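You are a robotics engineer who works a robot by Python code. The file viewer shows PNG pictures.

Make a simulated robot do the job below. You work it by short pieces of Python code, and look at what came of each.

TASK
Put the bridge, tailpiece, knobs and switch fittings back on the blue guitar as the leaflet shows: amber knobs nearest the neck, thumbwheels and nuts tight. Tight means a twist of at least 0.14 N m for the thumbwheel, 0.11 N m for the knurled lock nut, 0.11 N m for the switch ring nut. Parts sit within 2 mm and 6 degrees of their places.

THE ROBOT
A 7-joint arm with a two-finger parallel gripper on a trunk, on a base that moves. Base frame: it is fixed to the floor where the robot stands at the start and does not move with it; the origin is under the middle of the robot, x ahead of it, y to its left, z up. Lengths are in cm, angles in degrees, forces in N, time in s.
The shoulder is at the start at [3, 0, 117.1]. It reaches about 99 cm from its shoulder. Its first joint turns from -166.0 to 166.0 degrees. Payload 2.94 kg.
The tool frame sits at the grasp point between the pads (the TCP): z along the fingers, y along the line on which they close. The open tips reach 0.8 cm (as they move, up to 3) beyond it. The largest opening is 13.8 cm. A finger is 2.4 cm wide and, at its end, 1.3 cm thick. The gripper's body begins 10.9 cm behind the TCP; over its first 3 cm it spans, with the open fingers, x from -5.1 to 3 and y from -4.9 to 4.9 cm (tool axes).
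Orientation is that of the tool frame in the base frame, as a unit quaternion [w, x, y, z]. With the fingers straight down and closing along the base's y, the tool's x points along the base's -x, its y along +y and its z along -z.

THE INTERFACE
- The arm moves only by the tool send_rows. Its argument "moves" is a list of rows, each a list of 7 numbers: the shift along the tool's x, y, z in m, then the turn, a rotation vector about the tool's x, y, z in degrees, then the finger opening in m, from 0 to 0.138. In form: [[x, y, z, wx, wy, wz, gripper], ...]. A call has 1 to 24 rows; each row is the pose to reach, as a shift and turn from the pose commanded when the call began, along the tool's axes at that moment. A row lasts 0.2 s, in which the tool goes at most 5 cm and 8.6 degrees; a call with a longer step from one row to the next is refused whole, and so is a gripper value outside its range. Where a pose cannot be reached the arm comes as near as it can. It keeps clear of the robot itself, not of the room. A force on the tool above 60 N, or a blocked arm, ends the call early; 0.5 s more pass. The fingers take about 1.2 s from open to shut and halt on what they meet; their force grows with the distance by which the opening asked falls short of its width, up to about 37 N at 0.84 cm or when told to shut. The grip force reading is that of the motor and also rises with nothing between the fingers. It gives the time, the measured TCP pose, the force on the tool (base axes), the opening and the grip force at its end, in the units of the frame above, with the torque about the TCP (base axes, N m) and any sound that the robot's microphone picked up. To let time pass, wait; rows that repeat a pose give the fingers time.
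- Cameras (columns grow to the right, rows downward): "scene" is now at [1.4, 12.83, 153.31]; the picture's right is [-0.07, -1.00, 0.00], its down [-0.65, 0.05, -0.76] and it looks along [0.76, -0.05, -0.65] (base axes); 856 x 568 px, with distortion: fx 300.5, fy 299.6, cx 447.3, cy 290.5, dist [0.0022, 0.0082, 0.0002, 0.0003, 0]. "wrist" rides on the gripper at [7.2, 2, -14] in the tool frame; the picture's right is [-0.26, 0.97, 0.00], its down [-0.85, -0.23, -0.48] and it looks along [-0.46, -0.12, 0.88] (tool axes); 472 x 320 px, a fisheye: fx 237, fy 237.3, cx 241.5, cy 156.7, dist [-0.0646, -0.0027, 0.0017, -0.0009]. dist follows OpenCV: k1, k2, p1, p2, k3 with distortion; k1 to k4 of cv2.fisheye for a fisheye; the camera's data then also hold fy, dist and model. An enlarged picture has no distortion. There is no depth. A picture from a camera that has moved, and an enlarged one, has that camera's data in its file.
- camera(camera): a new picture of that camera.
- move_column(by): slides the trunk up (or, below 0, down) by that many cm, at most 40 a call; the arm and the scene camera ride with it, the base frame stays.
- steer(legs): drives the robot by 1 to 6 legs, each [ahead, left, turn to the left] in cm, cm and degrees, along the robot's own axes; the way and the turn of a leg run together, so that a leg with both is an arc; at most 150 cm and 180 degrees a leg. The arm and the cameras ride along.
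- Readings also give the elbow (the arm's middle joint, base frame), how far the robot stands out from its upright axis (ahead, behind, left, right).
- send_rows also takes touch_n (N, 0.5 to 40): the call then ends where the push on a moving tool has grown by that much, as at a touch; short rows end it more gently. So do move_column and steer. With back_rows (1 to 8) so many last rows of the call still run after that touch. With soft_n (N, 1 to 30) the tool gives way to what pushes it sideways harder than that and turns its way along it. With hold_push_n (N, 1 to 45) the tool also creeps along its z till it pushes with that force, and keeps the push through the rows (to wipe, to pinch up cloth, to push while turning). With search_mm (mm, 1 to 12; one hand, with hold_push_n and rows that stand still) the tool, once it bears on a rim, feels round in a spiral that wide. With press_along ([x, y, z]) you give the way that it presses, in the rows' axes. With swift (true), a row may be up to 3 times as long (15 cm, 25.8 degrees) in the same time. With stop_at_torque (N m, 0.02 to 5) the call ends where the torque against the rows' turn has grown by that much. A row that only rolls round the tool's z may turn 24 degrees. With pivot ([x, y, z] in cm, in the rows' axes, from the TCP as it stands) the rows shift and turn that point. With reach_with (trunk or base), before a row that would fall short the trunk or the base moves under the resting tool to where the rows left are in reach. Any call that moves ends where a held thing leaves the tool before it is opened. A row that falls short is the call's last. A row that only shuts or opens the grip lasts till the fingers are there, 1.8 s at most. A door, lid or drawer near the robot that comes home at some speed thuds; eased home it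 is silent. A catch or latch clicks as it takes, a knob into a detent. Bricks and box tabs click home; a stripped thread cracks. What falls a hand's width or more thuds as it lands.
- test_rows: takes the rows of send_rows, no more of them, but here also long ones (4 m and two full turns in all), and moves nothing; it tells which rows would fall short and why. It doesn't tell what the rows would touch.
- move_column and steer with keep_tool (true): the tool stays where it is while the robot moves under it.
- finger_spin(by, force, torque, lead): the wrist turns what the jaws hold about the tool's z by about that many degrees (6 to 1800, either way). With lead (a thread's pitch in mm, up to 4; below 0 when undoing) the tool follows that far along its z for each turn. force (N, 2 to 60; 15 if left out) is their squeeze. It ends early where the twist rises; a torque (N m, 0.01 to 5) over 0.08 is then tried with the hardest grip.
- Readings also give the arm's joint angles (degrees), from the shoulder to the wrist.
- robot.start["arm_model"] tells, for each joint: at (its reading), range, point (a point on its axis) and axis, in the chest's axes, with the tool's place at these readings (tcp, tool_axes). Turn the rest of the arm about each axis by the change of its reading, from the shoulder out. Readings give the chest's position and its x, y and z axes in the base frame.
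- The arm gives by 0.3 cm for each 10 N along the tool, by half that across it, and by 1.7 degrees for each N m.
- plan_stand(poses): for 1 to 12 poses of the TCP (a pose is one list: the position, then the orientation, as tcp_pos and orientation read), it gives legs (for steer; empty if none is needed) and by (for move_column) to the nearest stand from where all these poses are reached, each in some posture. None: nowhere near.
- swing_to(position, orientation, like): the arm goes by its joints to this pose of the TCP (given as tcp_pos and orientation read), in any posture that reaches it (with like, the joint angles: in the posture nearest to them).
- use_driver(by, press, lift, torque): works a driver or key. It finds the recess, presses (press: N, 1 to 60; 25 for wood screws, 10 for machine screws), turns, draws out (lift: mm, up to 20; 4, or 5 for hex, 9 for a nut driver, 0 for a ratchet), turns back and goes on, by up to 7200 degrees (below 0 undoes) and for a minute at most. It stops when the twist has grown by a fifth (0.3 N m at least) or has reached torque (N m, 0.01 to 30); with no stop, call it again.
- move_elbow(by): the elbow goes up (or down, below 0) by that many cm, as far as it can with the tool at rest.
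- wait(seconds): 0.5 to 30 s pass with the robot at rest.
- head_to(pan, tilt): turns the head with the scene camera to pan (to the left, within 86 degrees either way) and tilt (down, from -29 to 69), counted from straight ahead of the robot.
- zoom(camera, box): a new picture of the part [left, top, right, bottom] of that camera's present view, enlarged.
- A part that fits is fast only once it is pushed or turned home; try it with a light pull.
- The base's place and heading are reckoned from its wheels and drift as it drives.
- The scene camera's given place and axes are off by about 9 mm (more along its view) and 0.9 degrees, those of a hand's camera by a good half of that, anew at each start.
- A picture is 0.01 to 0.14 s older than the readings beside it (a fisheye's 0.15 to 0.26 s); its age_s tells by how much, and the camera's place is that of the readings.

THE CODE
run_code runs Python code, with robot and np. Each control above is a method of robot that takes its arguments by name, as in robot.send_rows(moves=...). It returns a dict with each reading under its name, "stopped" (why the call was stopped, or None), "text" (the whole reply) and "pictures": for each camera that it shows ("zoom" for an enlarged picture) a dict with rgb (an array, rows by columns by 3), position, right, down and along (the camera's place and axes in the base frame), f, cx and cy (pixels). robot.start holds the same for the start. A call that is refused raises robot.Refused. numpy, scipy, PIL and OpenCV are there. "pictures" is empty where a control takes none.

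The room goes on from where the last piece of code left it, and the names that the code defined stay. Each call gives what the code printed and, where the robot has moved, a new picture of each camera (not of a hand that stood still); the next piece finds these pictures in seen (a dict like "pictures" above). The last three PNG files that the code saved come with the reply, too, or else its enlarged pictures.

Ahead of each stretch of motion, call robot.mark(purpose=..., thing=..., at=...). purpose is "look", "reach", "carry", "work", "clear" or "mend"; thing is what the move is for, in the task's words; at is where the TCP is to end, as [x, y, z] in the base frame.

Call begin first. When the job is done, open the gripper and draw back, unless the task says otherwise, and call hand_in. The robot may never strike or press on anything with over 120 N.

Request:
begin()

```text
The code runs in /workdir/runs/start0.
time_s: 0.0
tcp_pos: [42.79, 6.77, 114.69]
orientation: [0.0, 0.0, 1.0, -0.001]
wrist_force: [-0.1, -0.1, -1.5]
ft_torque: [0.02, 0.01, 0.0]
grip_width: 13.77
grip_force: 0.1
joint angles: [-21.4, 5.5, -12.6, 107.9, 1.3, 66.6, 8.4]
elbow: [9.84, 1.68, 152.67]
trunk travel left (down, up): [-39.1, 6.2]
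robot x, y, heading: [-0.11, 0.26, -0.2]
stands out: [47.8, 28.3, 28.3, 28.3]
chest position: [-0.13, -0.04, 117.08]
chest axes: [[1.0, 0.0, 0.0], [0.0, 1.0, 0.0], [0.0, 0.0, 1.0]]
head pan, tilt: [-4.1, 40.7]
at 0 s; pictures: scene, wrist
```

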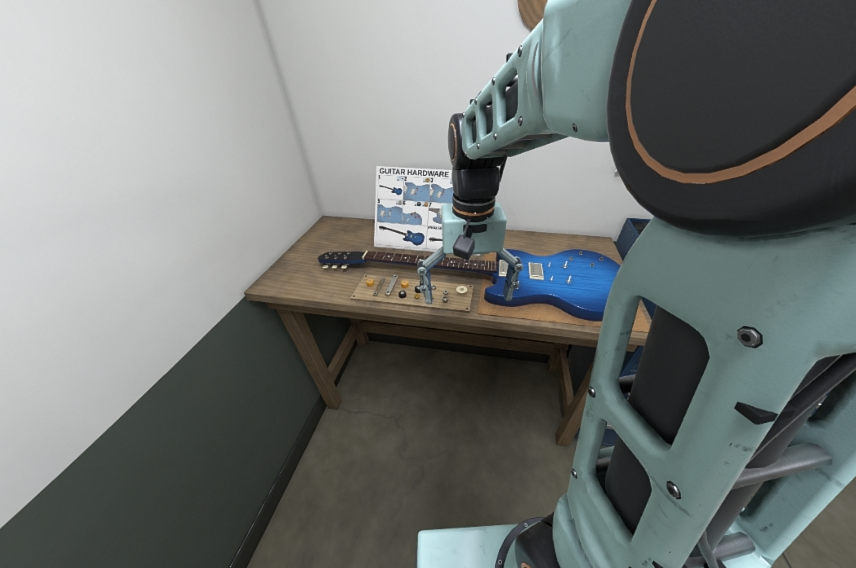

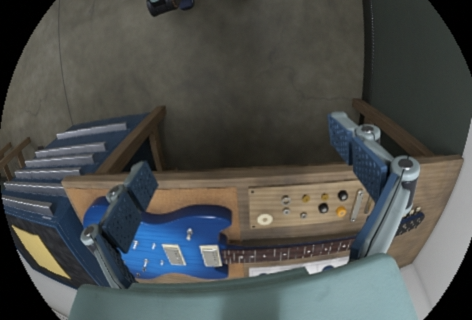

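```python
from PIL import Image
import cv2, json
print(robot.start.keys())
print(robot.start['arm_model'])
for k,v in robot.start['pictures'].items():
    print(k,{a:b for a,b in v.items() if a!='rgb'})
def save(p,name):
    Image.fromarray(p['rgb']).save(name)
z1=robot.zoom(camera='scene',box=[365,160,475,255]);print(z1['text']);save(z1['pictures']['zoom'],'a.png')
z2=robot.zoom(camera='scene',box=[345,250,485,330]);save(z2['pictures']['zoom'],'b.png')
z3=robot.zoom(camera='scene',box=[480,235,630,335]);save(z3['pictures']['zoom'],'c.png')
print({a:b for a,b in z3['pictures']['zoom'].items() if a!='rgb'}, z3['pictures']['zoom']['rgb'].shape)
```

```text
dict_keys(['stopped', 'text', 'time_s', 'tcp_pos', 'orientation', 'wrist_force', 'ft_torque', 'grip_width', 'grip_force', 'joint angles', 'elbow', 'trunk travel left (down, up)', 'robot x, y, heading', 'stands out', 'chest position', 'chest axes', 'head pan, tilt', 'pictures', 'arm_model'])
{'at': [-21.43, 5.52, -12.6, 107.95, 1.27, 66.64, 8.37], 'range': [[-164.0, 164.0], [-84.0, 118.0], [-147.0, 147.0], [2.0, 147.0], [-164.0, 164.0], [-115.0, 115.0], [-172.0, 172.0]], 'point': [[3.0, 0.0, -14.0], [3.0, 0.0, 0.0], [3.97, 0.38, 10.75], [9.59, 1.78, 35.51], [21.09, 3.56, 34.22], [42.71, 6.74, 24.79], [42.72, 6.74, 17.79]], 'axis': [[0.0, 0.0, -1.0], [-0.3654, 0.9308, 0.0], [0.0895, 0.0351, 0.9954], [-0.1545, 0.9878, -0.021], [0.9085, 0.1337, -0.396], [-0.1459, 0.9893, -0.0006], [0.0007, -0.0005, -1.0]], 'slides': [False, False, False, False, False, False, False], 'tcp': [42.73, 6.73, -2.41], 'tool_axes': [[-1.0, -0.0004, -0.0007], [-0.0004, 1.0, -0.0005], [0.0007, -0.0005, -1.0]]}
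scene {'position': array([  1.4 ,  12.83, 153.31]), 'right': array([-0.0707, -0.9975,  0.    ]), 'down': array([-0.6505,  0.0461, -0.7581]), 'along': array([ 0.7562, -0.0536, -0.6521]), 'f': 300.5, 'cx': 447.3, 'cy': 290.5, 'fy': 299.6, 'dist': array([0.0022, 0.0082, 0.0002, 0.0003, 0.    ]), 'model': 'radial', 'age_s': 0.051}
wrist {'position': array([ 35.64,   8.79, 128.76]), 'right': array([0.2603, 0.9656, 0.001 ]), 'down': array([ 0.8485, -0.2292,  0.4769]), 'along': array([ 0.4606, -0.1233, -0.879 ]), 'f': 237.0, 'cx': 241.5, 'cy': 156.7, 'fy': 237.3, 'dist': array([-0.0646, -0.0027,  0.0017, -0.0009]), 'model': 'fisheye', 'age_s': 0.214}
5.97 times; it has an f, cx and cy of its own
{'position': array([  1.4 ,  12.83, 153.31]), 'right': array([-0.0707, -0.9975,  0.    ]), 'down': array([-0.6505,  0.0461, -0.7581]), 'along': array([ 0.7562, -0.0536, -0.6521]), 'f': 1704.1, 'cx': -181.6, 'cy': 315.4, 'age_s': 0.051} (569, 856, 3)
at 0 s; pictures: a.png, b.png, c.png
```

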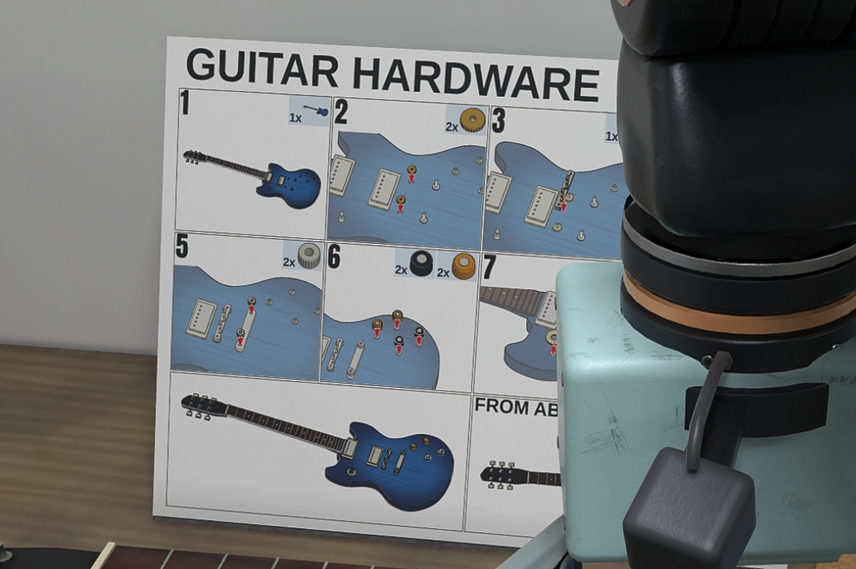

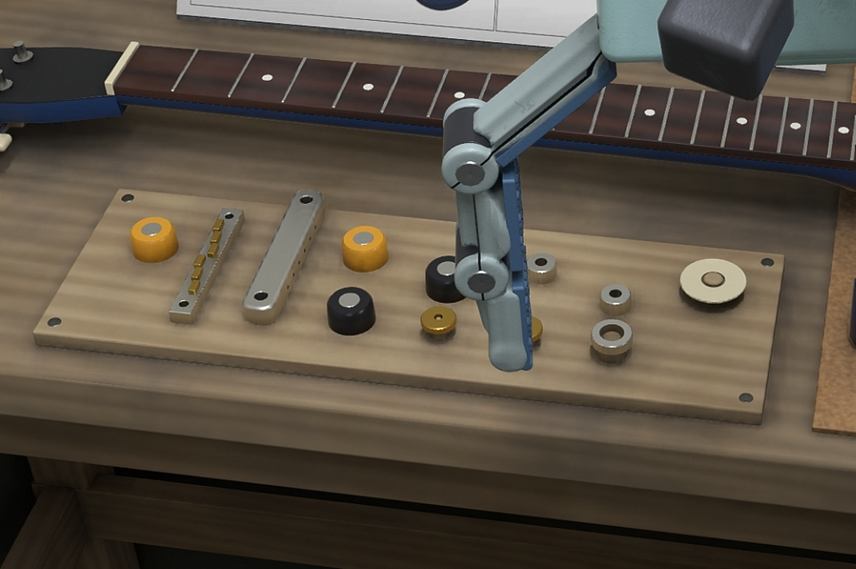

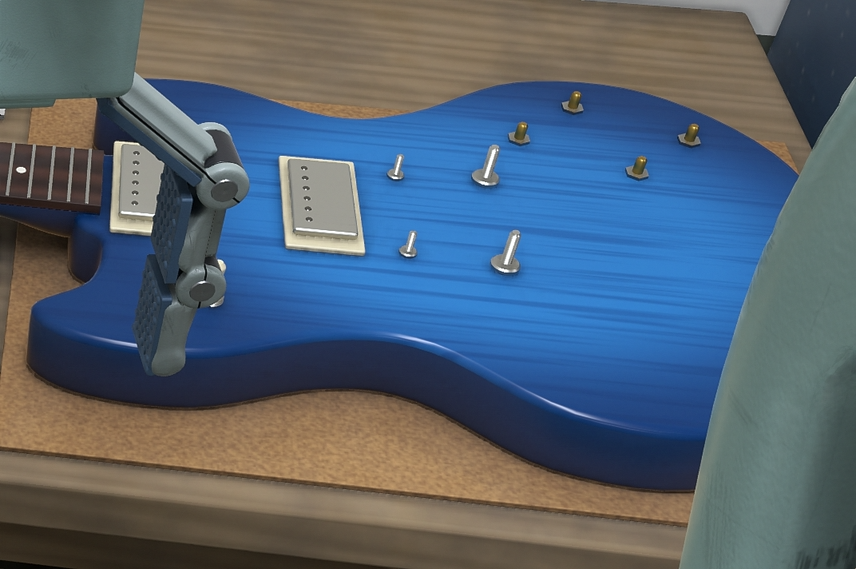

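```python
S0={'leaf':z1['pictures']['zoom'],'tray':z2['pictures']['zoom'],'body':z3['pictures']['zoom']}
def zoom(cam,box,name=None):
    z=robot.zoom(camera=cam,box=[int(round(b)) for b in box]);p=z['pictures']['zoom']
    if name: save(p,name)
    return p
W0tray=zoom('wrist',[240,170,375,245],'a.png')
W0body=zoom('wrist',[100,195,240,290],'b.png')
p=zoom('scene',[400,172,455,208],'c.png')
print({a:b for a,b in W0tray.items() if a!='rgb'},W0tray['rgb'].shape)
```

```text
{'position': array([ 35.64,   8.79, 128.76]), 'right': array([0.2603, 0.9656, 0.001 ]), 'down': array([ 0.8485, -0.2292,  0.4769]), 'along': array([ 0.4606, -0.1233, -0.879 ]), 'f': 668.7, 'cx': 4.2, 'cy': 62.8, 'age_s': 0.214} (472, 472, 3)
at 0 s; pictures: a.png, b.png, c.png
```

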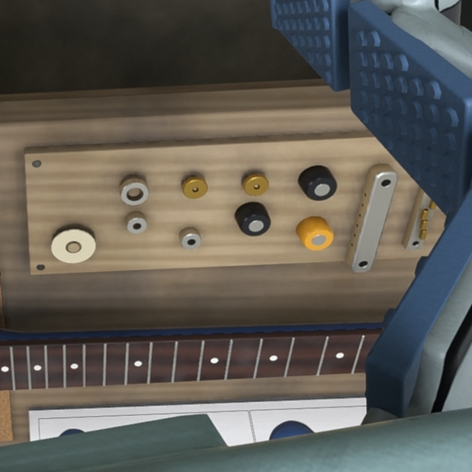

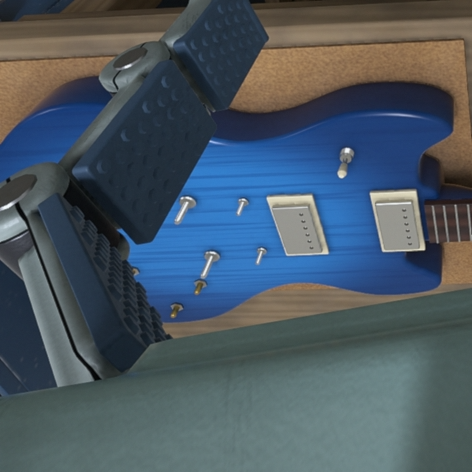

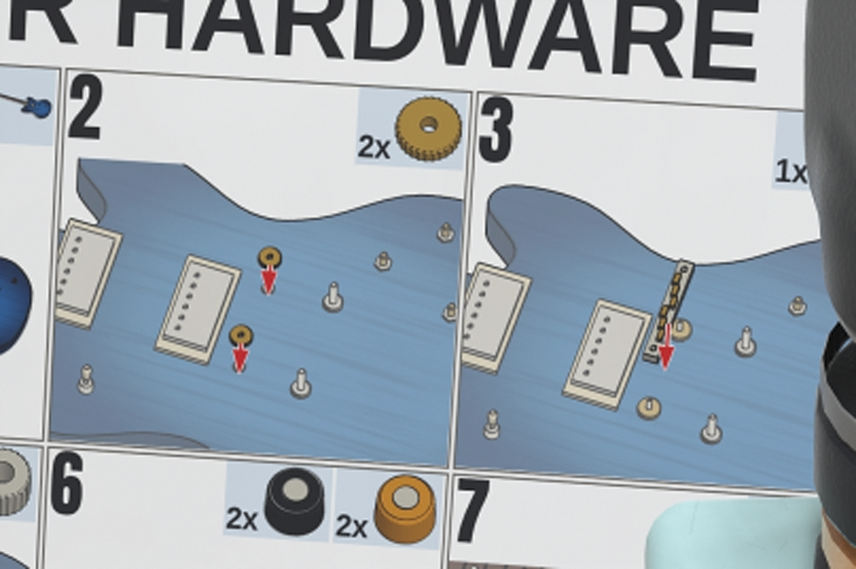

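```python
from scipy.spatial.transform import Rotation as Rot
np.set_printoptions(precision=3,suppress=True,linewidth=150)
def ray(p,u,v):
    if 'dist' in p:
        K=np.array([[p['f'],0,p['cx']],[0,p['fy'],p['cy']],[0,0,1.]])
        pt=np.array([[[u,v]]],float)
        if p['model']=='fisheye': x,y=cv2.fisheye.undistortPoints(pt,K,np.array(p['dist']))[0,0]
        else: x,y=cv2.undistortPoints(pt,K,np.array(p['dist']))[0,0]
    else:
        x=(u-p['cx'])/p['f'];y=(v-p['cy'])/p['f']
    d=x*np.array(p['right'])+y*np.array(p['down'])+np.array(p['along'])
    return np.array(p['position'],float),d/np.linalg.norm(d)
def tri(rays):
    A=np.zeros((3,3));b=np.zeros(3)
    for o,d in rays:
        M=np.eye(3)-np.outer(d,d);A+=M;b+=M@o
    X=np.linalg.solve(A,b)
    return X,[float(np.linalg.norm(np.cross(X-o,d))) for o,d in rays]
def atz(p,u,v,z):
    o,d=ray(p,u,v);return o+d*(z-o[2])/d[2]
def proj(p,X):
    X=np.array(X,float)-np.array(p['position'])
    c=np.array([X@p['right'],X@p['down'],X@p['along']])
    if 'dist' in p:
        K=np.array([[p['f'],0,p['cx']],[0,p['fy'],p['cy']],[0,0,1.]])
        if p['model']=='fisheye': return cv2.fisheye.projectPoints(c.reshape(1,1,3),np.zeros(3),np.zeros(3),K,np.array(p['dist']))[0][0,0]
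        return cv2.projectPoints(c.reshape(1,1,3),np.zeros(3),np.zeros(3),K,np.array(p['dist']))[0][0,0]
    return np.array([p['cx']+p['f']*c[0]/c[2],p['cy']+p['f']*c[1]/c[2]])
for n,a,b in [('plate',(713,279),(73,246)),('ringnut',(611,334),(133,191)),('lock1',(615,294),(136,224)),('lock2',(541,263),(190,238)),('tw1',(438,317),(256,186)),('black1',(350,300),(322,189)),('amber1',(364,238),(319,240)),('tail_n',(260,296),(385,182)),('tail_f',(306,199),(362,264)),('bridge_f',(229,216),(414,243))]:
    print(n,tri([ray(S0['tray'],*a),ray(W0tray,*b)]))
for n,a,b in [('bpost_n_base',(408,251),(243,202)),('bpost_f_base',(396,174),(262,252)),('tpost_n_base',(506,264),(188,202)),('tpost_f_base',(486,178),(212,257)),('tpost_n_top',(515,233),(178,221)),('pot',(576,93),(173,317))]:
    print(n,tri([ray(S0['body'],*a),ray(W0body,*b)]))
sc=robot.start['pictures']['scene']
for uv in [(245,293),(323,216),(610,238),(645,337)]:
    print(atz(sc,*uv,76))
```

```text
plate (array([ 61.132,   5.269, 102.139]), [0.44847633674538506, 0.44847633674538595])
ringnut (array([ 60.022,   9.384, 100.186]), [0.09526488637088022, 0.09526488637088507])
lock1 (array([ 61.194,   9.127, 101.446]), [0.09610232113559336, 0.09610232113558737])
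lock2 (array([ 63.171,  12.015, 101.478]), [0.19661407710405132, 0.1966140771040576])
tw1 (array([63.725, 16.709, 98.015]), [0.2787556667130744, 0.2787556667130846])
black1 (array([65.896, 20.793, 97.218]), [0.4076159882298729, 0.4076159882298647])
amber1 (array([69.475, 20.227, 97.859]), [0.48040327457610127, 0.48040327457607895])
tail_n (array([67.808, 25.2  , 95.889]), [0.5499540446661788, 0.549954044666173])
tail_f (array([73.842, 23.339, 96.745]), [0.6521163803288185, 0.6521163803287996])
bridge_f (array([74.321, 27.338, 95.464]), [0.6906258455311214, 0.690625845531111])
bpost_n_base (array([ 76.642, -26.98 ,  90.44 ]), [0.6931599415850189, 0.6931599415850135])
bpost_f_base (array([ 86.627, -30.112,  88.692]), [0.6080455829836371, 0.6080455829836786])
tpost_n_base (array([ 75.075, -32.293,  90.477]), [0.6415770841025557, 0.6415770841025371])
tpost_f_base (array([ 85.136, -35.309,  89.275]), [0.5405819654863984, 0.540581965486378])
tpost_n_top (array([ 75.08 , -32.243,  92.725]), [0.6610701849457018, 0.6610701849456841])
pot (array([ 93.513, -44.565,  89.826]), [0.4562985682342677, 0.4562985682342819])
[95.15  85.276 76.   ]
[159.319  70.749  76.   ]
[125.201 -76.568  76.   ]
[ 62.624 -57.568  76.   ]
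at 0 s; pictures: none, as the robot has not moved
```

```python
for zt in (84,86):
    print('table',zt)
    for uv in [(245,293),(323,216),(610,238),(645,337)]:
        print(atz(sc,*uv,zt))
    for n,a,b in [('plate',(713,279),(73,246)),('ringnut',(611,334),(133,191)),('tw1',(438,317),(256,186)),('tail_n',(260,296),(385,182)),('tail_f',(306,199),(362,264)),('bridge_f',(229,216),(414,243))]:
        print(n,atz(S0['tray'],*a,zt+2.5),atz(W0tray,*b,zt+2.5))
    print('amberL',atz(S0['tray'],151,229,zt+2.5))
    for n,a in [('bn',(408,251)),('bf',(396,174)),('tn',(506,264)),('tf',(486,178)),('p1',(519,140)),('p2',(572,109)),('p3',(637,174)),('p4',(690,142))]:
        print(n,atz(S0['body'],*a,zt+5))
```

```text
table 84
[85.449 77.78  84.   ]
[142.978  64.756  84.   ]
[112.39  -67.317  84.   ]
[ 56.289 -50.283  84.   ]
plate [79.223  2.392 86.5  ] [76.296  3.891 86.5  ]
ringnut [75.046  8.392 86.5  ] [71.783  9.796 86.5  ]
tw1 [77.098 17.745 86.5  ] [73.848 19.375 86.5  ]
tail_n [79.553 27.601 86.5  ] [76.124 29.334 86.5  ]
tail_f [88.166 25.587 86.5  ] [84.811 27.443 86.5  ]
bridge_f [86.861 29.974 86.5  ] [83.474 31.709 86.5  ]
amberL [85.961 34.366 86.5  ]
bn [ 79.416 -28.479  89.   ]
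bf [ 87.214 -30.341  89.   ]
tn [ 77.776 -33.926  89.   ]
tf [ 86.383 -35.932  89.   ]
p1 [ 90.357 -39.647  89.   ]
p2 [ 93.653 -44.596  89.   ]
p3 [ 86.123 -45.739  89.   ]
p4 [ 89.341 -50.756  89.   ]
table 86
[83.024 75.905 86.   ]
[138.892  63.257  86.   ]
[109.187 -65.005  86.   ]
[ 54.705 -48.462  86.   ]
plate [76.893  2.705 88.5  ] [74.372  4.123 88.5  ]
ringnut [72.841  8.524 88.5  ] [70.072  9.748 88.5  ]
tw1 [74.832 17.598 88.5  ] [72.04  18.874 88.5  ]
tail_n [77.213 27.159 88.5  ] [74.208 28.362 88.5  ]
tail_f [85.569 25.206 88.5  ] [82.484 26.56  88.5  ]
bridge_f [84.303 29.461 88.5  ] [81.21  30.625 88.5  ]
amberL [83.43  33.721 88.5  ]
bn [ 76.99  -27.194  91.   ]
bf [ 84.545 -28.998  91.   ]
tn [ 75.401 -32.472  91.   ]
tf [ 83.74  -34.416  91.   ]
p1 [ 87.591 -38.015  91.   ]
p2 [ 90.784 -42.81   91.   ]
p3 [ 83.488 -43.917  91.   ]
p4 [ 86.606 -48.778  91.   ]
at 0 s; pictures: none, as the robot has not moved
```

```python
wr=robot.start['pictures']['wrist']
p=zoom('wrist',[120,0,260,60],'a.png')
p=zoom('scene',[380,440,600,568],'b.png')
for uv in [(170,15),(150,5),(236,0),(300,0)]:
    print(uv,[atz(wr,*uv,z) for z in (0,20,50,85,100)])
for z in (20,60,85,95,100): print(atz(sc,418,530,z),atz(sc,510,524,z))
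print(atz(sc,375,247,85), atz(sc,560,443,0), atz(sc,333,408,0))
```

```text
(170, 15) [array([  8.212, -24.058,   0.   ]), array([ 12.472, -18.956,  20.   ]), array([ 18.863, -11.303,  50.   ]), array([26.318, -2.374, 85.   ]), array([ 29.514,   1.453, 100.   ])]
(150, 5) [array([ -3.269, -33.579,   0.   ]), array([  2.775, -26.998,  20.   ]), array([ 11.84 , -17.126,  50.   ]), array([22.417, -5.609, 85.   ]), array([ 26.949,  -0.674, 100.   ])]
(236, 0) [array([11.766, 12.35 ,  0.   ]), array([15.475, 11.797, 20.   ]), array([21.037, 10.968, 50.   ]), array([27.526, 10.   , 85.   ]), array([ 30.308,   9.585, 100.   ])]
(300, 0) [array([18.539, 46.24 ,  0.   ]), array([21.196, 40.423, 20.   ]), array([25.18 , 31.698, 50.   ]), array([29.828, 21.518, 85.   ]), array([ 31.82 ,  17.155, 100.   ])]
[27.506 21.331 20.   ] [ 26.915 -11.334  20.   ]
[19.673 18.78  60.   ] [19.259 -4.083 60.   ]
[14.777 17.186 85.   ] [14.474  0.448 85.   ]
[12.819 16.548 95.   ] [12.56   2.261 95.   ]
[ 11.84   16.229 100.   ] [ 11.603   3.167 100.   ]
[110.751  35.48   85.   ] [ 60.475 -46.786   0.   ] [86.75  68.317  0.   ]
at 0 s; pictures: a.png, b.png
```

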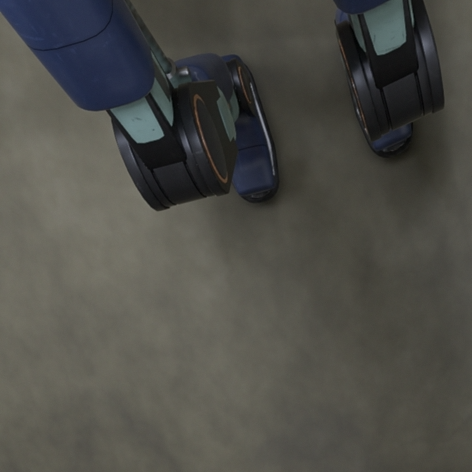

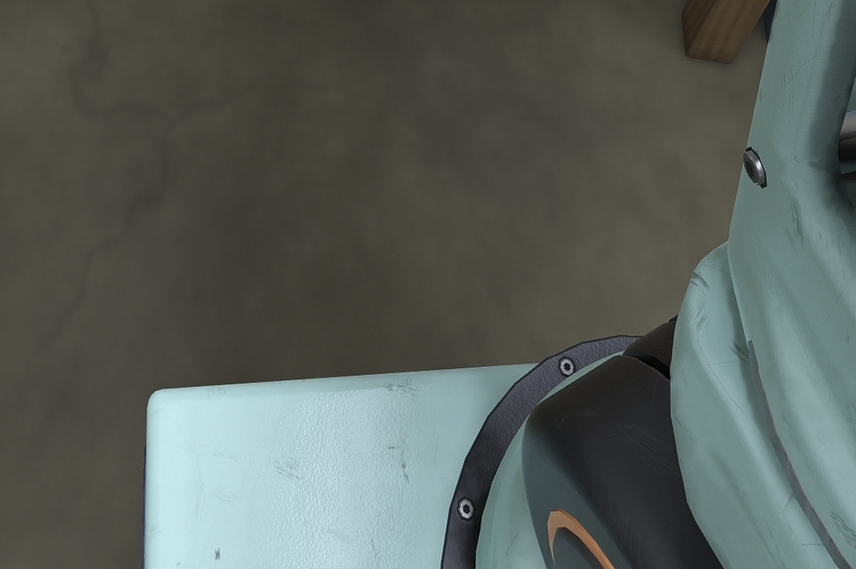

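```python
robot.mark(purpose='reach',thing='thumbwheel',at=[77.1,-9.6,114.7])
r=robot.steer(legs=[[34.4,-2.9,-12.6]])
print(r['text'])
```

```text
time_s: 2.5
tcp_pos: [77.29, -9.49, 114.6]
orientation: [0.0, 0.111, 0.994, 0.0]
wrist_force: [0.3, 0.3, -0.1]
ft_torque: [0.04, 0.01, 0.0]
grip_width: 13.77
grip_force: 0.1
joint angles: [-21.4, 5.5, -12.6, 107.9, 1.3, 66.6, 8.4]
elbow: [43.86, -6.78, 152.58]
trunk travel left (down, up): [-39.1, 6.2]
robot x, y, heading: [33.89, -6.45, -12.8]
stands out: [47.8, 28.3, 28.3, 28.3]
chest position: [34.06, -6.66, 117.12]
chest axes: [[0.9756, -0.2197, -0.0002], [0.2197, 0.9756, 0.0001], [0.0001, -0.0001, 1.0]]
head pan, tilt: [-4.1, 40.7]
at 2 s; pictures: scene, wrist
```

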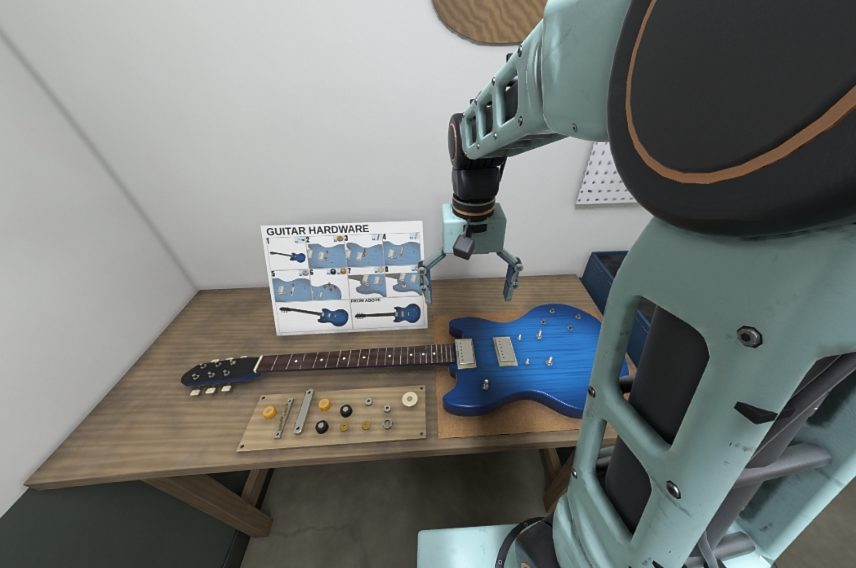

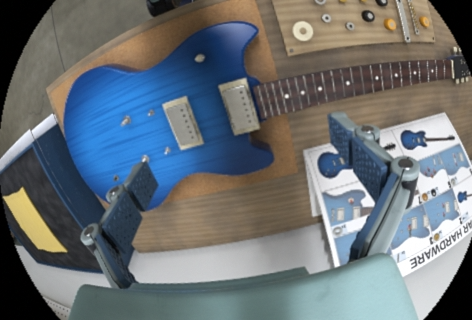

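```python
R1=r; seen1=dict(seen)
p=zoom('scene',[340,228,424,270],'a.png')
p=zoom('scene',[340,262,424,302],'b.png')
p=zoom('scene',[268,262,352,306],'c.png')
```

```text
at 2 s; pictures: a.png, b.png, c.png
```

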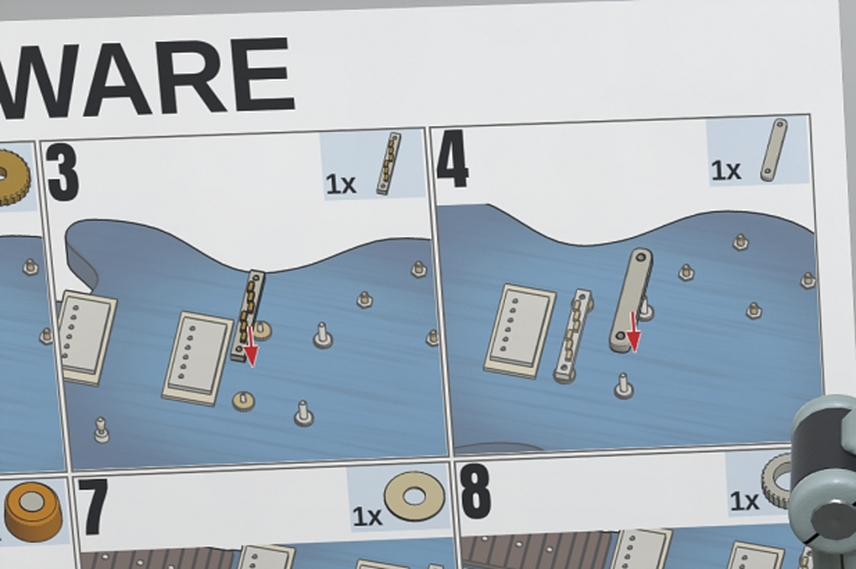

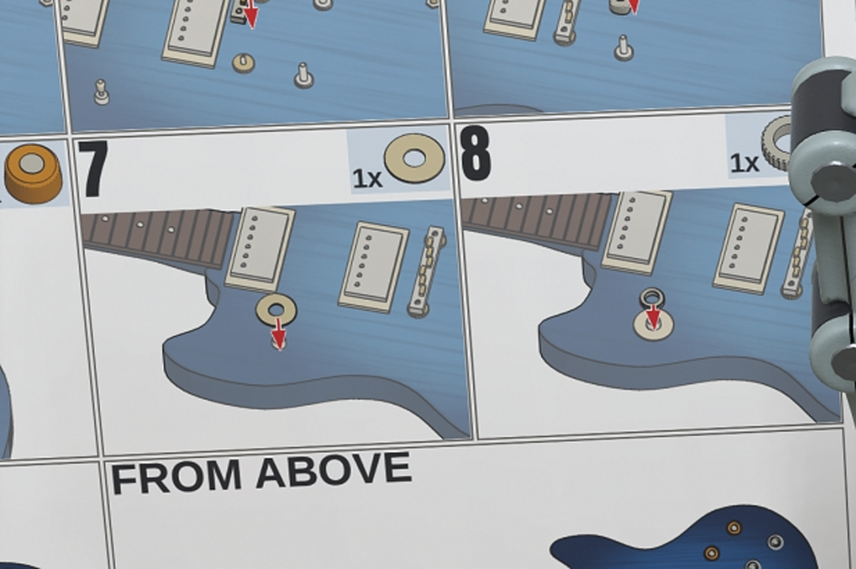

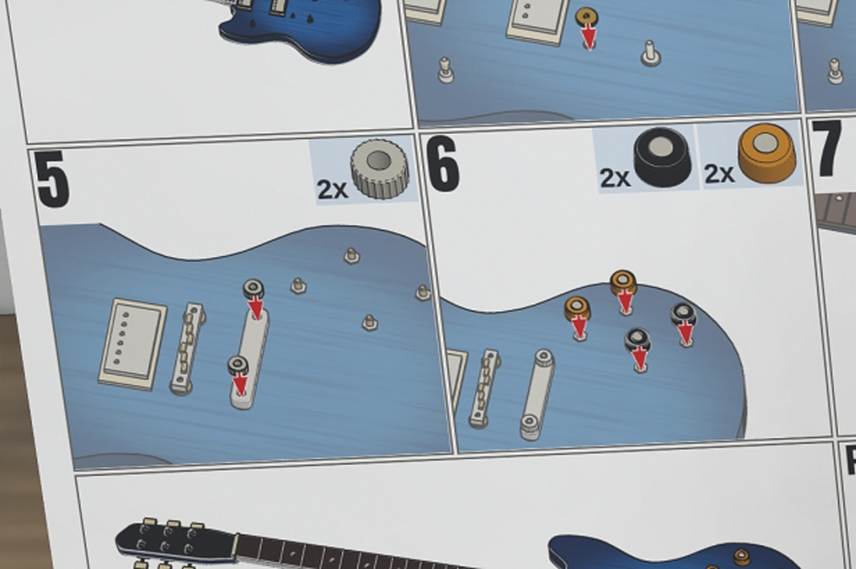

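```python
p=zoom('scene',[385,298,427,328],'a.png')
p=zoom('scene',[312,302,354,330],'b.png')
p=zoom('scene',[360,230,424,266],'c.png')
```

```text
at 2 s; pictures: a.png, b.png, c.png
```

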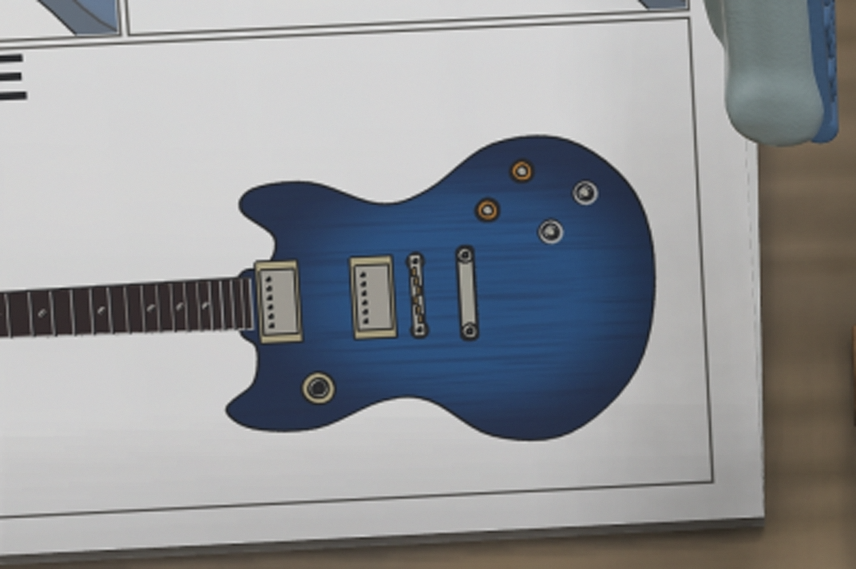

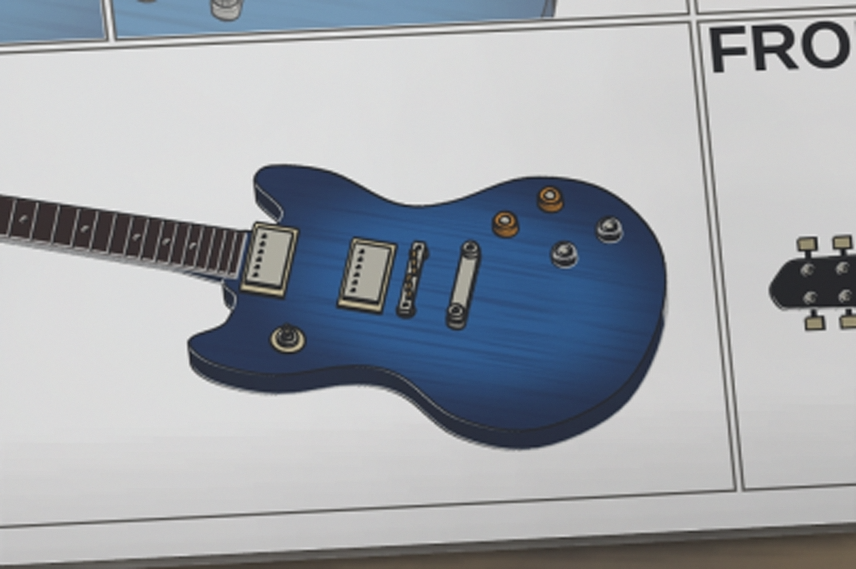

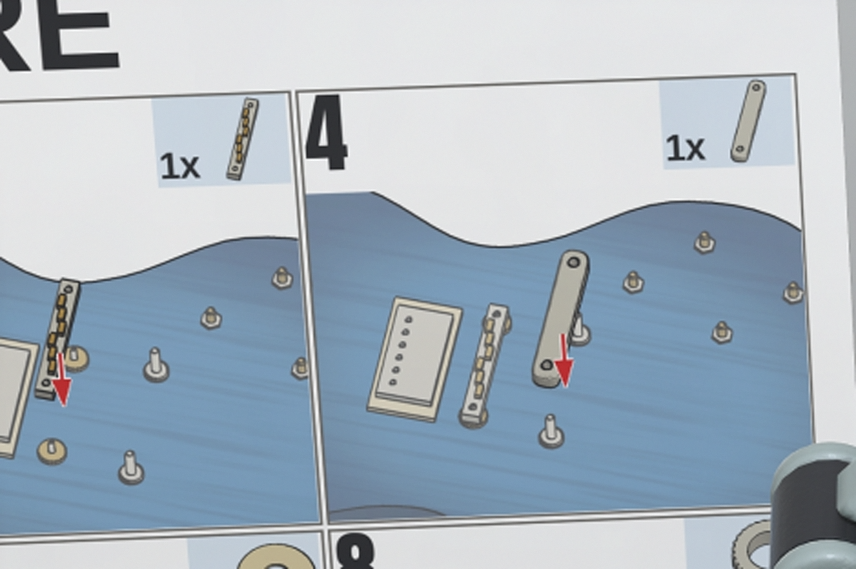

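```python
S1={}
S1['trayR']=zoom('scene',[335,383,425,443],'a.png')
S1['trayL']=zoom('scene',[250,383,340,443],'b.png')
S1['body']=zoom('scene',[475,300,595,400],'c.png')
```

```text
at 2 s; pictures: a.png, b.png, c.png
```

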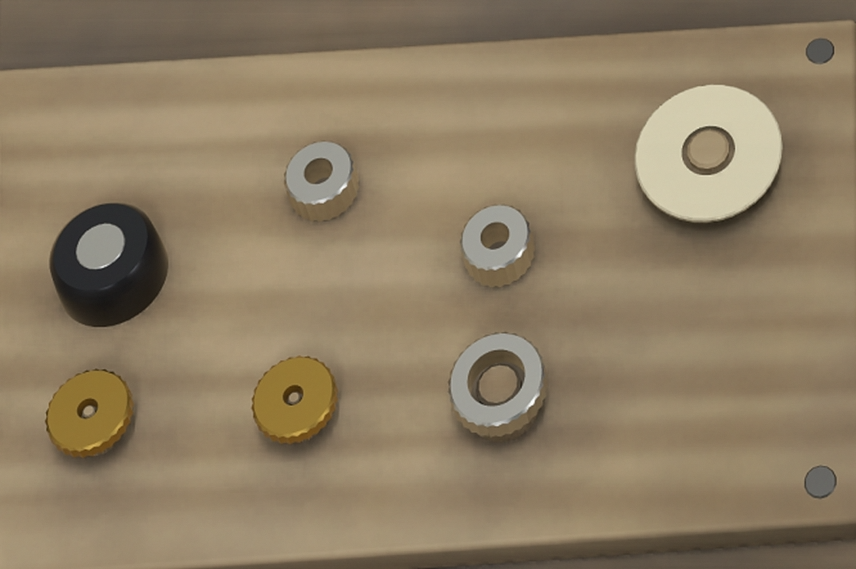

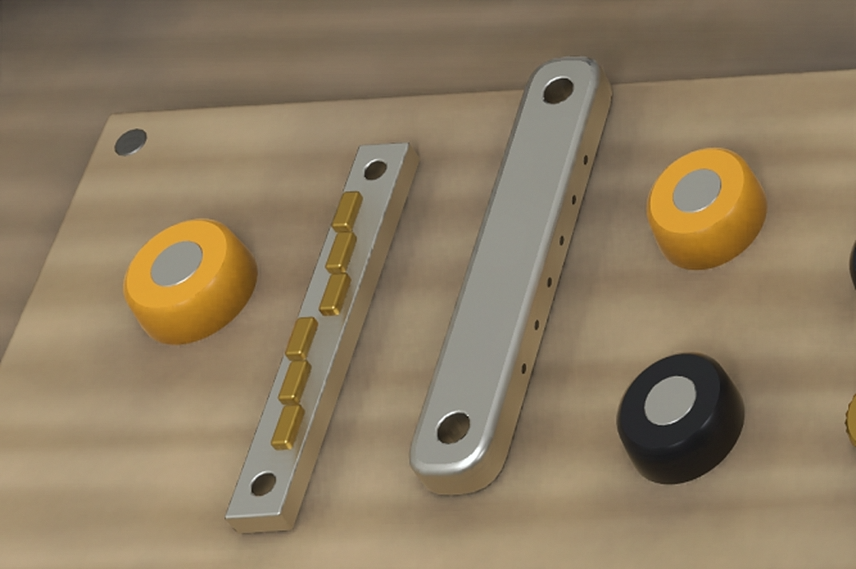

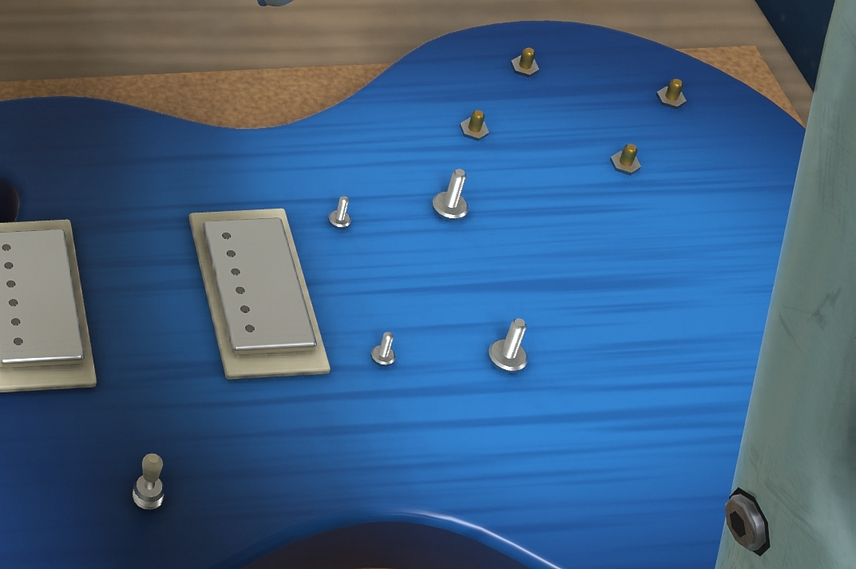

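```python
W1={}
W1['tray']=zoom('wrist',[288,0,388,70],'a.png')
W1['posts']=zoom('wrist',[105,95,185,175],'b.png')
W1['sw']=zoom('wrist',[160,45,260,150],'c.png')
```

```text
at 2 s; pictures: a.png, b.png, c.png
```

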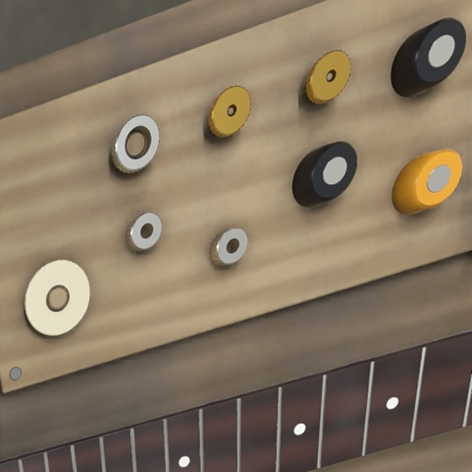

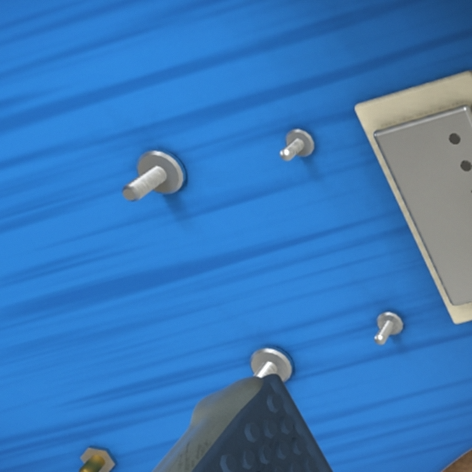

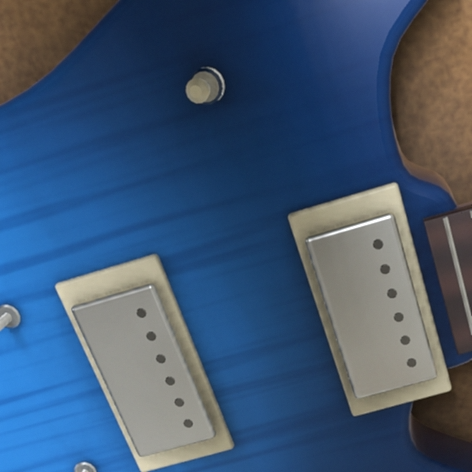

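```python
from scipy.optimize import least_squares
OBS=[]  # (picture, cam, stand, name, u, v, sigma)
def meta(p): return {a:b for a,b in p.items() if a!='rgb'}
def add(p,cam,stand,pts,sig=1.0):
    m=meta(p)
    for n,uv in pts.items(): OBS.append((m,cam,stand,n,uv[0],uv[1],sig))
add(S0['tray'],'scene',0,dict(plate=(713,279),ring=(611.5,333.5),lock1=(615,293.5),lock2=(541,262.5),tw2=(438,317),black2=(349.5,300),amber1=(363.5,238.5),tail_n=(260.5,296),tail_f=(306,199.5),br_f=(229,216),br_n=(183.5,303),amber2=(151,229.5),scrFR=(767,262),scrNR=(746,398),scrFL=(127.5,198)),1.5)
add(W0tray,'wrist',0,dict(plate=(73.5,246.5),ring=(133.5,191.5),lock1=(136,224),lock2=(190.5,238.5),tw1=(194.5,187.5),tw2=(256.5,185.5),black2=(322,189.5),black1=(255.5,226),amber1=(319,240.5),tail_n=(385.5,182.5),tail_f=(362.5,264),br_f=(414.5,243),scrFR=(40,267.5),scrNR=(37,163.5)),1.5)
add(S0['body'],'scene',0,dict(bn_top=(412,232.5),bf_top=(400.5,156),tn_top=(515.5,233),tf_top=(495,147.5),p1=(522,124.5),p2=(576,93.5),p3=(642.5,158.5),p4=(695.5,126.5)),1.5)
add(S1['trayR'],'scene',1,dict(plate=(708.5,150.5),ring=(495.5,378),lock1=(495,235.5),lock2=(318,170.5),tw1=(293,395),tw2=(87.5,408.5),black1=(100.5,246),scrFR=(819.5,50.5),scrNR=(820,481.5)))
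add(S1['trayL'],'scene',1,dict(amber2=(175.5,263.5),amber1=(696.5,189.5),black2=(670.5,400.5),tail_n=(453.5,427),tail_f=(558,90),br_f=(375,169),br_n=(263.5,483.5),scrFL=(130.5,141.5)))
add(S1['body'],'scene',1,dict(bn_top=(389.5,335),bf_top=(344.5,199),tn_top=(520,323.5),tf_top=(460,173),p1=(478,114),p2=(529,51.5),p3=(631,148),p4=(677,82.5),sw_top=(152,461),poleB1=(249.5,328),poleB6=(226,236),poleN1=(18,341),poleN6=(6,247)))
add(W1['tray'],'wrist',1,dict(plate=(57.5,298),ring=(138,141.5),lock1=(147,230.5),lock2=(233,245.5),tw1=(231.5,110.5),tw2=(331,75.5),black1=(335,170.5),black2=(442,49.5),amber1=(439,177.5),scrFR=(15,373)))
add(W1['posts'],'wrist',1,dict(bn_top=(285,155),bf_top=(379.5,339.5),tn_top=(130,193.5),poleB1=(454.5,138.5)))
add(W1['sw'],'wrist',1,dict(sw_top=(197,91),poleB1=(141,313),poleB6=(188,423),poleN1=(378,244),poleN6=(411.5,362.5)))
def Rc(m):
    M=np.array([m['right'],m['down'],m['along']],float).T
    U,_,Vt=np.linalg.svd(M);return U@Vt
CAL={'scene':np.zeros(6),'wrist':np.zeros(6)};PT={}
def ba(verbose=True,jit=(0.03,0.05)):
    global PT
    names=sorted({o[3] for o in OBS}); cnt={n:len({(o[1],tuple(o[0]['position'])) for o in OBS if o[3]==n}) for n in names}
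    names=[n for n in names if cnt[n]>=2]; ob=[o for o in OBS if o[3] in names]
    views=sorted({(o[1],tuple(o[0]['position'])) for o in ob})
    X0=np.array([PT[n] if n in PT else tri([ray(o[0],o[4],o[5]) for o in ob if o[3]==n])[0] for n in names])
    ni=np.array([names.index(o[3]) for o in ob]);ci=np.array([o[1]=='wrist' for o in ob]).astype(int);st=np.array([o[2]==0 for o in ob])
    vi=np.array([views.index((o[1],tuple(o[0]['position']))) for o in ob])
    Rs=np.array([Rc(o[0]) for o in ob]);Ps=np.array([o[0]['position'] for o in ob],float)
    f=np.array([o[0]['f'] for o in ob]);uv=np.array([[o[4]-o[0]['cx'],o[5]-o[0]['cy']] for o in ob]);sg=np.array([o[6] for o in ob])
    nv=len(views)
    def res(x):
        c=x[:12].reshape(2,6);d=x[12:15];J=x[15:15+6*nv].reshape(nv,6);X=x[15+6*nv:].reshape(-1,3)[ni].copy()
        X[st]=Rot.from_rotvec([0,0,d[2]],degrees=True).apply(X[st])+[d[0],d[1],0]
        q=np.einsum('nji,nj->ni',Rs,X-Ps)-c[ci,:3]-J[vi,:3]
        q=Rot.from_rotvec(c[ci,3:]+J[vi,3:],degrees=True).inv().apply(q)
        e=(f[:,None]*q[:,:2]/q[:,2:]-uv)/sg[:,None]
        return np.concatenate([e.ravel(),c[0]/[.6,.6,.9,.6,.6,.6],c[1]/[.35,.35,.5,.35,.35,.35],d/[1,1,1],(J/([jit[0]]*3+[jit[1]]*3)).ravel()])
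    s=least_squares(res,np.concatenate([CAL['scene'],CAL['wrist'],np.zeros(3+6*nv),X0.ravel()]),loss='soft_l1',f_scale=2)
    CAL['scene']=s.x[:6];CAL['wrist']=s.x[6:12]
    sd=np.sqrt(np.diag(np.linalg.inv(s.jac.T@s.jac)))
    PT.update({n:x for n,x in zip(names,s.x[15+6*nv:].reshape(-1,3))})
    e=s.fun[:2*len(ob)].reshape(-1,2)
    global JIT; JIT={v:j for v,j in zip(views,s.x[15:15+6*nv].reshape(nv,6))}
    if verbose:
        print('scene',s.x[:6],sd[:6]);print('wrist',s.x[6:12],sd[6:12]);print('drift',s.x[12:15],'rms',np.sqrt((e**2).mean()))
        for n,q in zip(names,sd[15+6*nv:].reshape(-1,3)): print(n,PT[n],q,cnt[n])
        for o,q in zip(ob,e):
            if np.abs(q).max()>2.5: print('big',o[1],o[2],o[3],o[0]['position'],q)
ba()
print(meta(seen1['wrist']),meta(W1['sw']),meta(S1['body']))
```

```text
scene [ 0.142  0.752 -0.089 -0.155 -0.593 -0.626] [0.371 0.4   0.726 0.173 0.3   0.331]
wrist [ 0.068  0.203 -0.151 -0.301 -0.104  0.312] [0.314 0.342 0.468 0.161 0.305 0.334]
drift [-0.259  0.214 -0.138] rms 0.28932460330235976
amber1 [77.744 22.419 90.523] [0.497 0.61  0.927] 4
amber2 [79.176 33.89  90.427] [0.556 0.788 0.965] 2
bf_top [ 80.782 -25.936  94.572] [0.509 0.551 0.867] 3
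black1 [74.983 17.881 90.507] [0.463 0.547 0.922] 3
black2 [72.705 22.85  90.541] [0.457 0.613 0.924] 4
bn_top [ 73.575 -24.4    94.602] [0.434 0.523 0.859] 3
br_f [80.788 29.951 89.887] [0.56  0.727 0.962] 3
br_n [73.529 31.465 89.981] [0.495 0.746 0.962] 2
lock1 [73.002  9.157 90.075] [0.435 0.447 0.923] 4
lock2 [75.775 12.975 90.047] [0.462 0.489 0.927] 4
p1 [ 84.076 -34.535  94.251] [0.62  0.7   0.922] 2
p2 [ 87.103 -39.028  94.322] [0.676 0.779 0.934] 2
p3 [ 80.218 -40.266  94.258] [0.576 0.787 0.924] 2
p4 [ 83.409 -44.915  94.161] [0.632 0.873 0.939] 2
plate [73.638  4.004 90.282] [0.434 0.406 0.919] 4
poleB1 [ 75.898 -19.275  93.949] [0.449 0.465 0.87 ] 2
poleB6 [ 80.754 -20.314  93.918] [0.506 0.485 0.882] 2
poleN1 [77.946 -9.732 93.909] [0.465 0.39  0.868] 2
poleN6 [ 82.799 -10.771  93.931] [0.524 0.402 0.877] 2
ring [69.327  9.533 90.675] [0.413 0.449 0.912] 4
scrFL [83.702 36.027 89.108] [0.618 0.829 0.994] 2
scrFR [76.109  0.832 89.261] [0.455 0.394 0.936] 4
scrNR [65.802  3.052 89.25 ] [0.404 0.402 0.947] 3
sw_top [ 70.228 -12.531  95.494] [0.4   0.397 0.838] 2
tail_f [81.454 25.748 90.353] [0.558 0.663 0.951] 3
tail_n [73.518 27.479 90.312] [0.482 0.683 0.948] 3
tf_top [ 80.079 -31.086  95.495] [0.555 0.639 0.891] 2
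tn_top [ 72.102 -29.38   95.477] [0.43  0.589 0.848] 3
tw1 [70.299 13.902 90.427] [0.425 0.496 0.919] 3
tw2 [71.228 18.274 90.439] [0.438 0.55  0.921] 4
{'position': array([ 70.6 ,  -5.86, 128.78]), 'right': array([ 0.466,  0.885, -0.001]), 'down': array([ 0.778, -0.409,  0.476]), 'along': array([ 0.421, -0.223, -0.879]), 'f': 237.0, 'cx': 241.5, 'cy': 156.7, 'fy': 237.3, 'dist': array([-0.065, -0.003,  0.002, -0.001]), 'model': 'fisheye', 'age_s': 0.217} {'position': array([ 70.6 ,  -5.86, 128.78]), 'right': array([ 0.466,  0.885, -0.001]), 'down': array([ 0.778, -0.409,  0.476]), 'along': array([ 0.421, -0.223, -0.879]), 'f': 907.6, 'cx': 378.5, 'cy': 497.8, 'age_s': 0.217} {'position': array([ 38.27,   5.58, 153.31]), 'right': array([-0.288, -0.958, -0.   ]), 'down': array([-0.625,  0.188, -0.758]), 'along': array([ 0.726, -0.218, -0.652]), 'f': 1704.1, 'cx': -68.7, 'cy': -53.8, 'age_s': 0.021}
at 2 s; pictures: none, as the robot has not moved
```

```python
F1=zoom('scene',[410,235,530,310],'a.png')
F2=zoom('wrist',[320,105,400,195],'b.png')
F3=zoom('wrist',[95,155,165,255],'c.png')
```

```text
at 2 s; pictures: a.png, b.png, c.png
```

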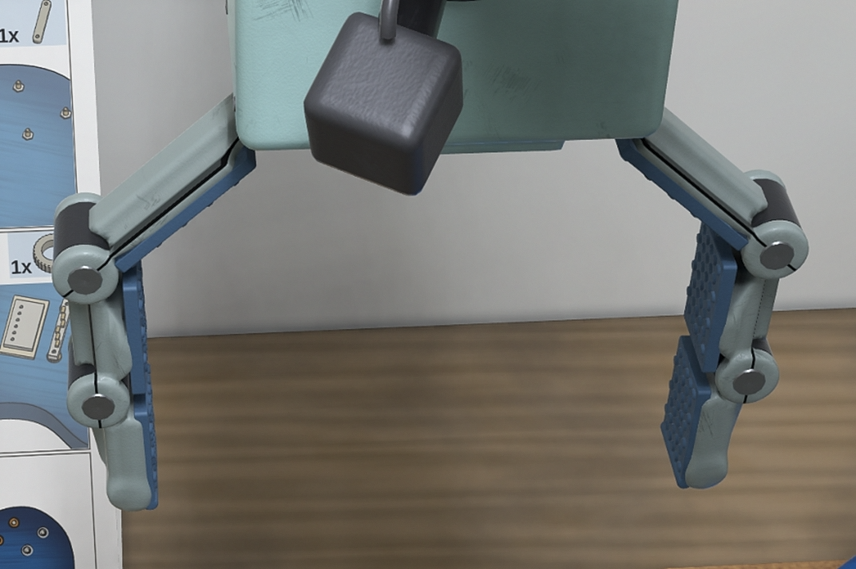

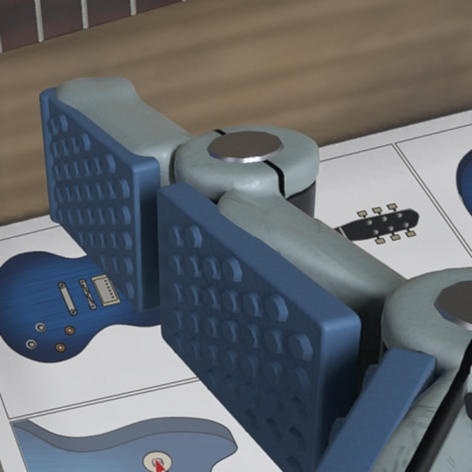

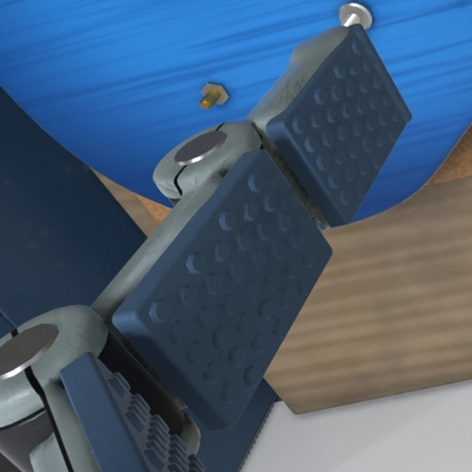

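```python
S1['post']=zoom('scene',[520,350,560,376],'a.png')
S1['sw']=zoom('scene',[470,374,502,396],'b.png')
S1['pots']=zoom('scene',[535,304,587,336],'c.png')
print(meta(S1['post']),meta(S1['sw']),meta(S1['pots']))
```

```text
{'position': array([ 38.27,   5.58, 153.31]), 'right': array([-0.288, -0.958, -0.   ]), 'down': array([-0.625,  0.188, -0.758]), 'along': array([ 0.726, -0.218, -0.652]), 'f': 4706.3, 'cx': -1022.2, 'cy': -853.5, 'age_s': 0.021} {'position': array([ 38.27,   5.58, 153.31]), 'right': array([-0.288, -0.958, -0.   ]), 'down': array([-0.625,  0.188, -0.758]), 'along': array([ 0.726, -0.218, -0.652]), 'f': 4706.3, 'cx': -177.7, 'cy': -1199.1, 'age_s': 0.021} {'position': array([ 38.27,   5.58, 153.31]), 'right': array([-0.288, -0.958, -0.   ]), 'down': array([-0.625,  0.188, -0.758]), 'along': array([ 0.726, -0.218, -0.652]), 'f': 4706.3, 'cx': -1350.5, 'cy': -179.0, 'age_s': 0.021}
at 2 s; pictures: a.png, b.png, c.png
```

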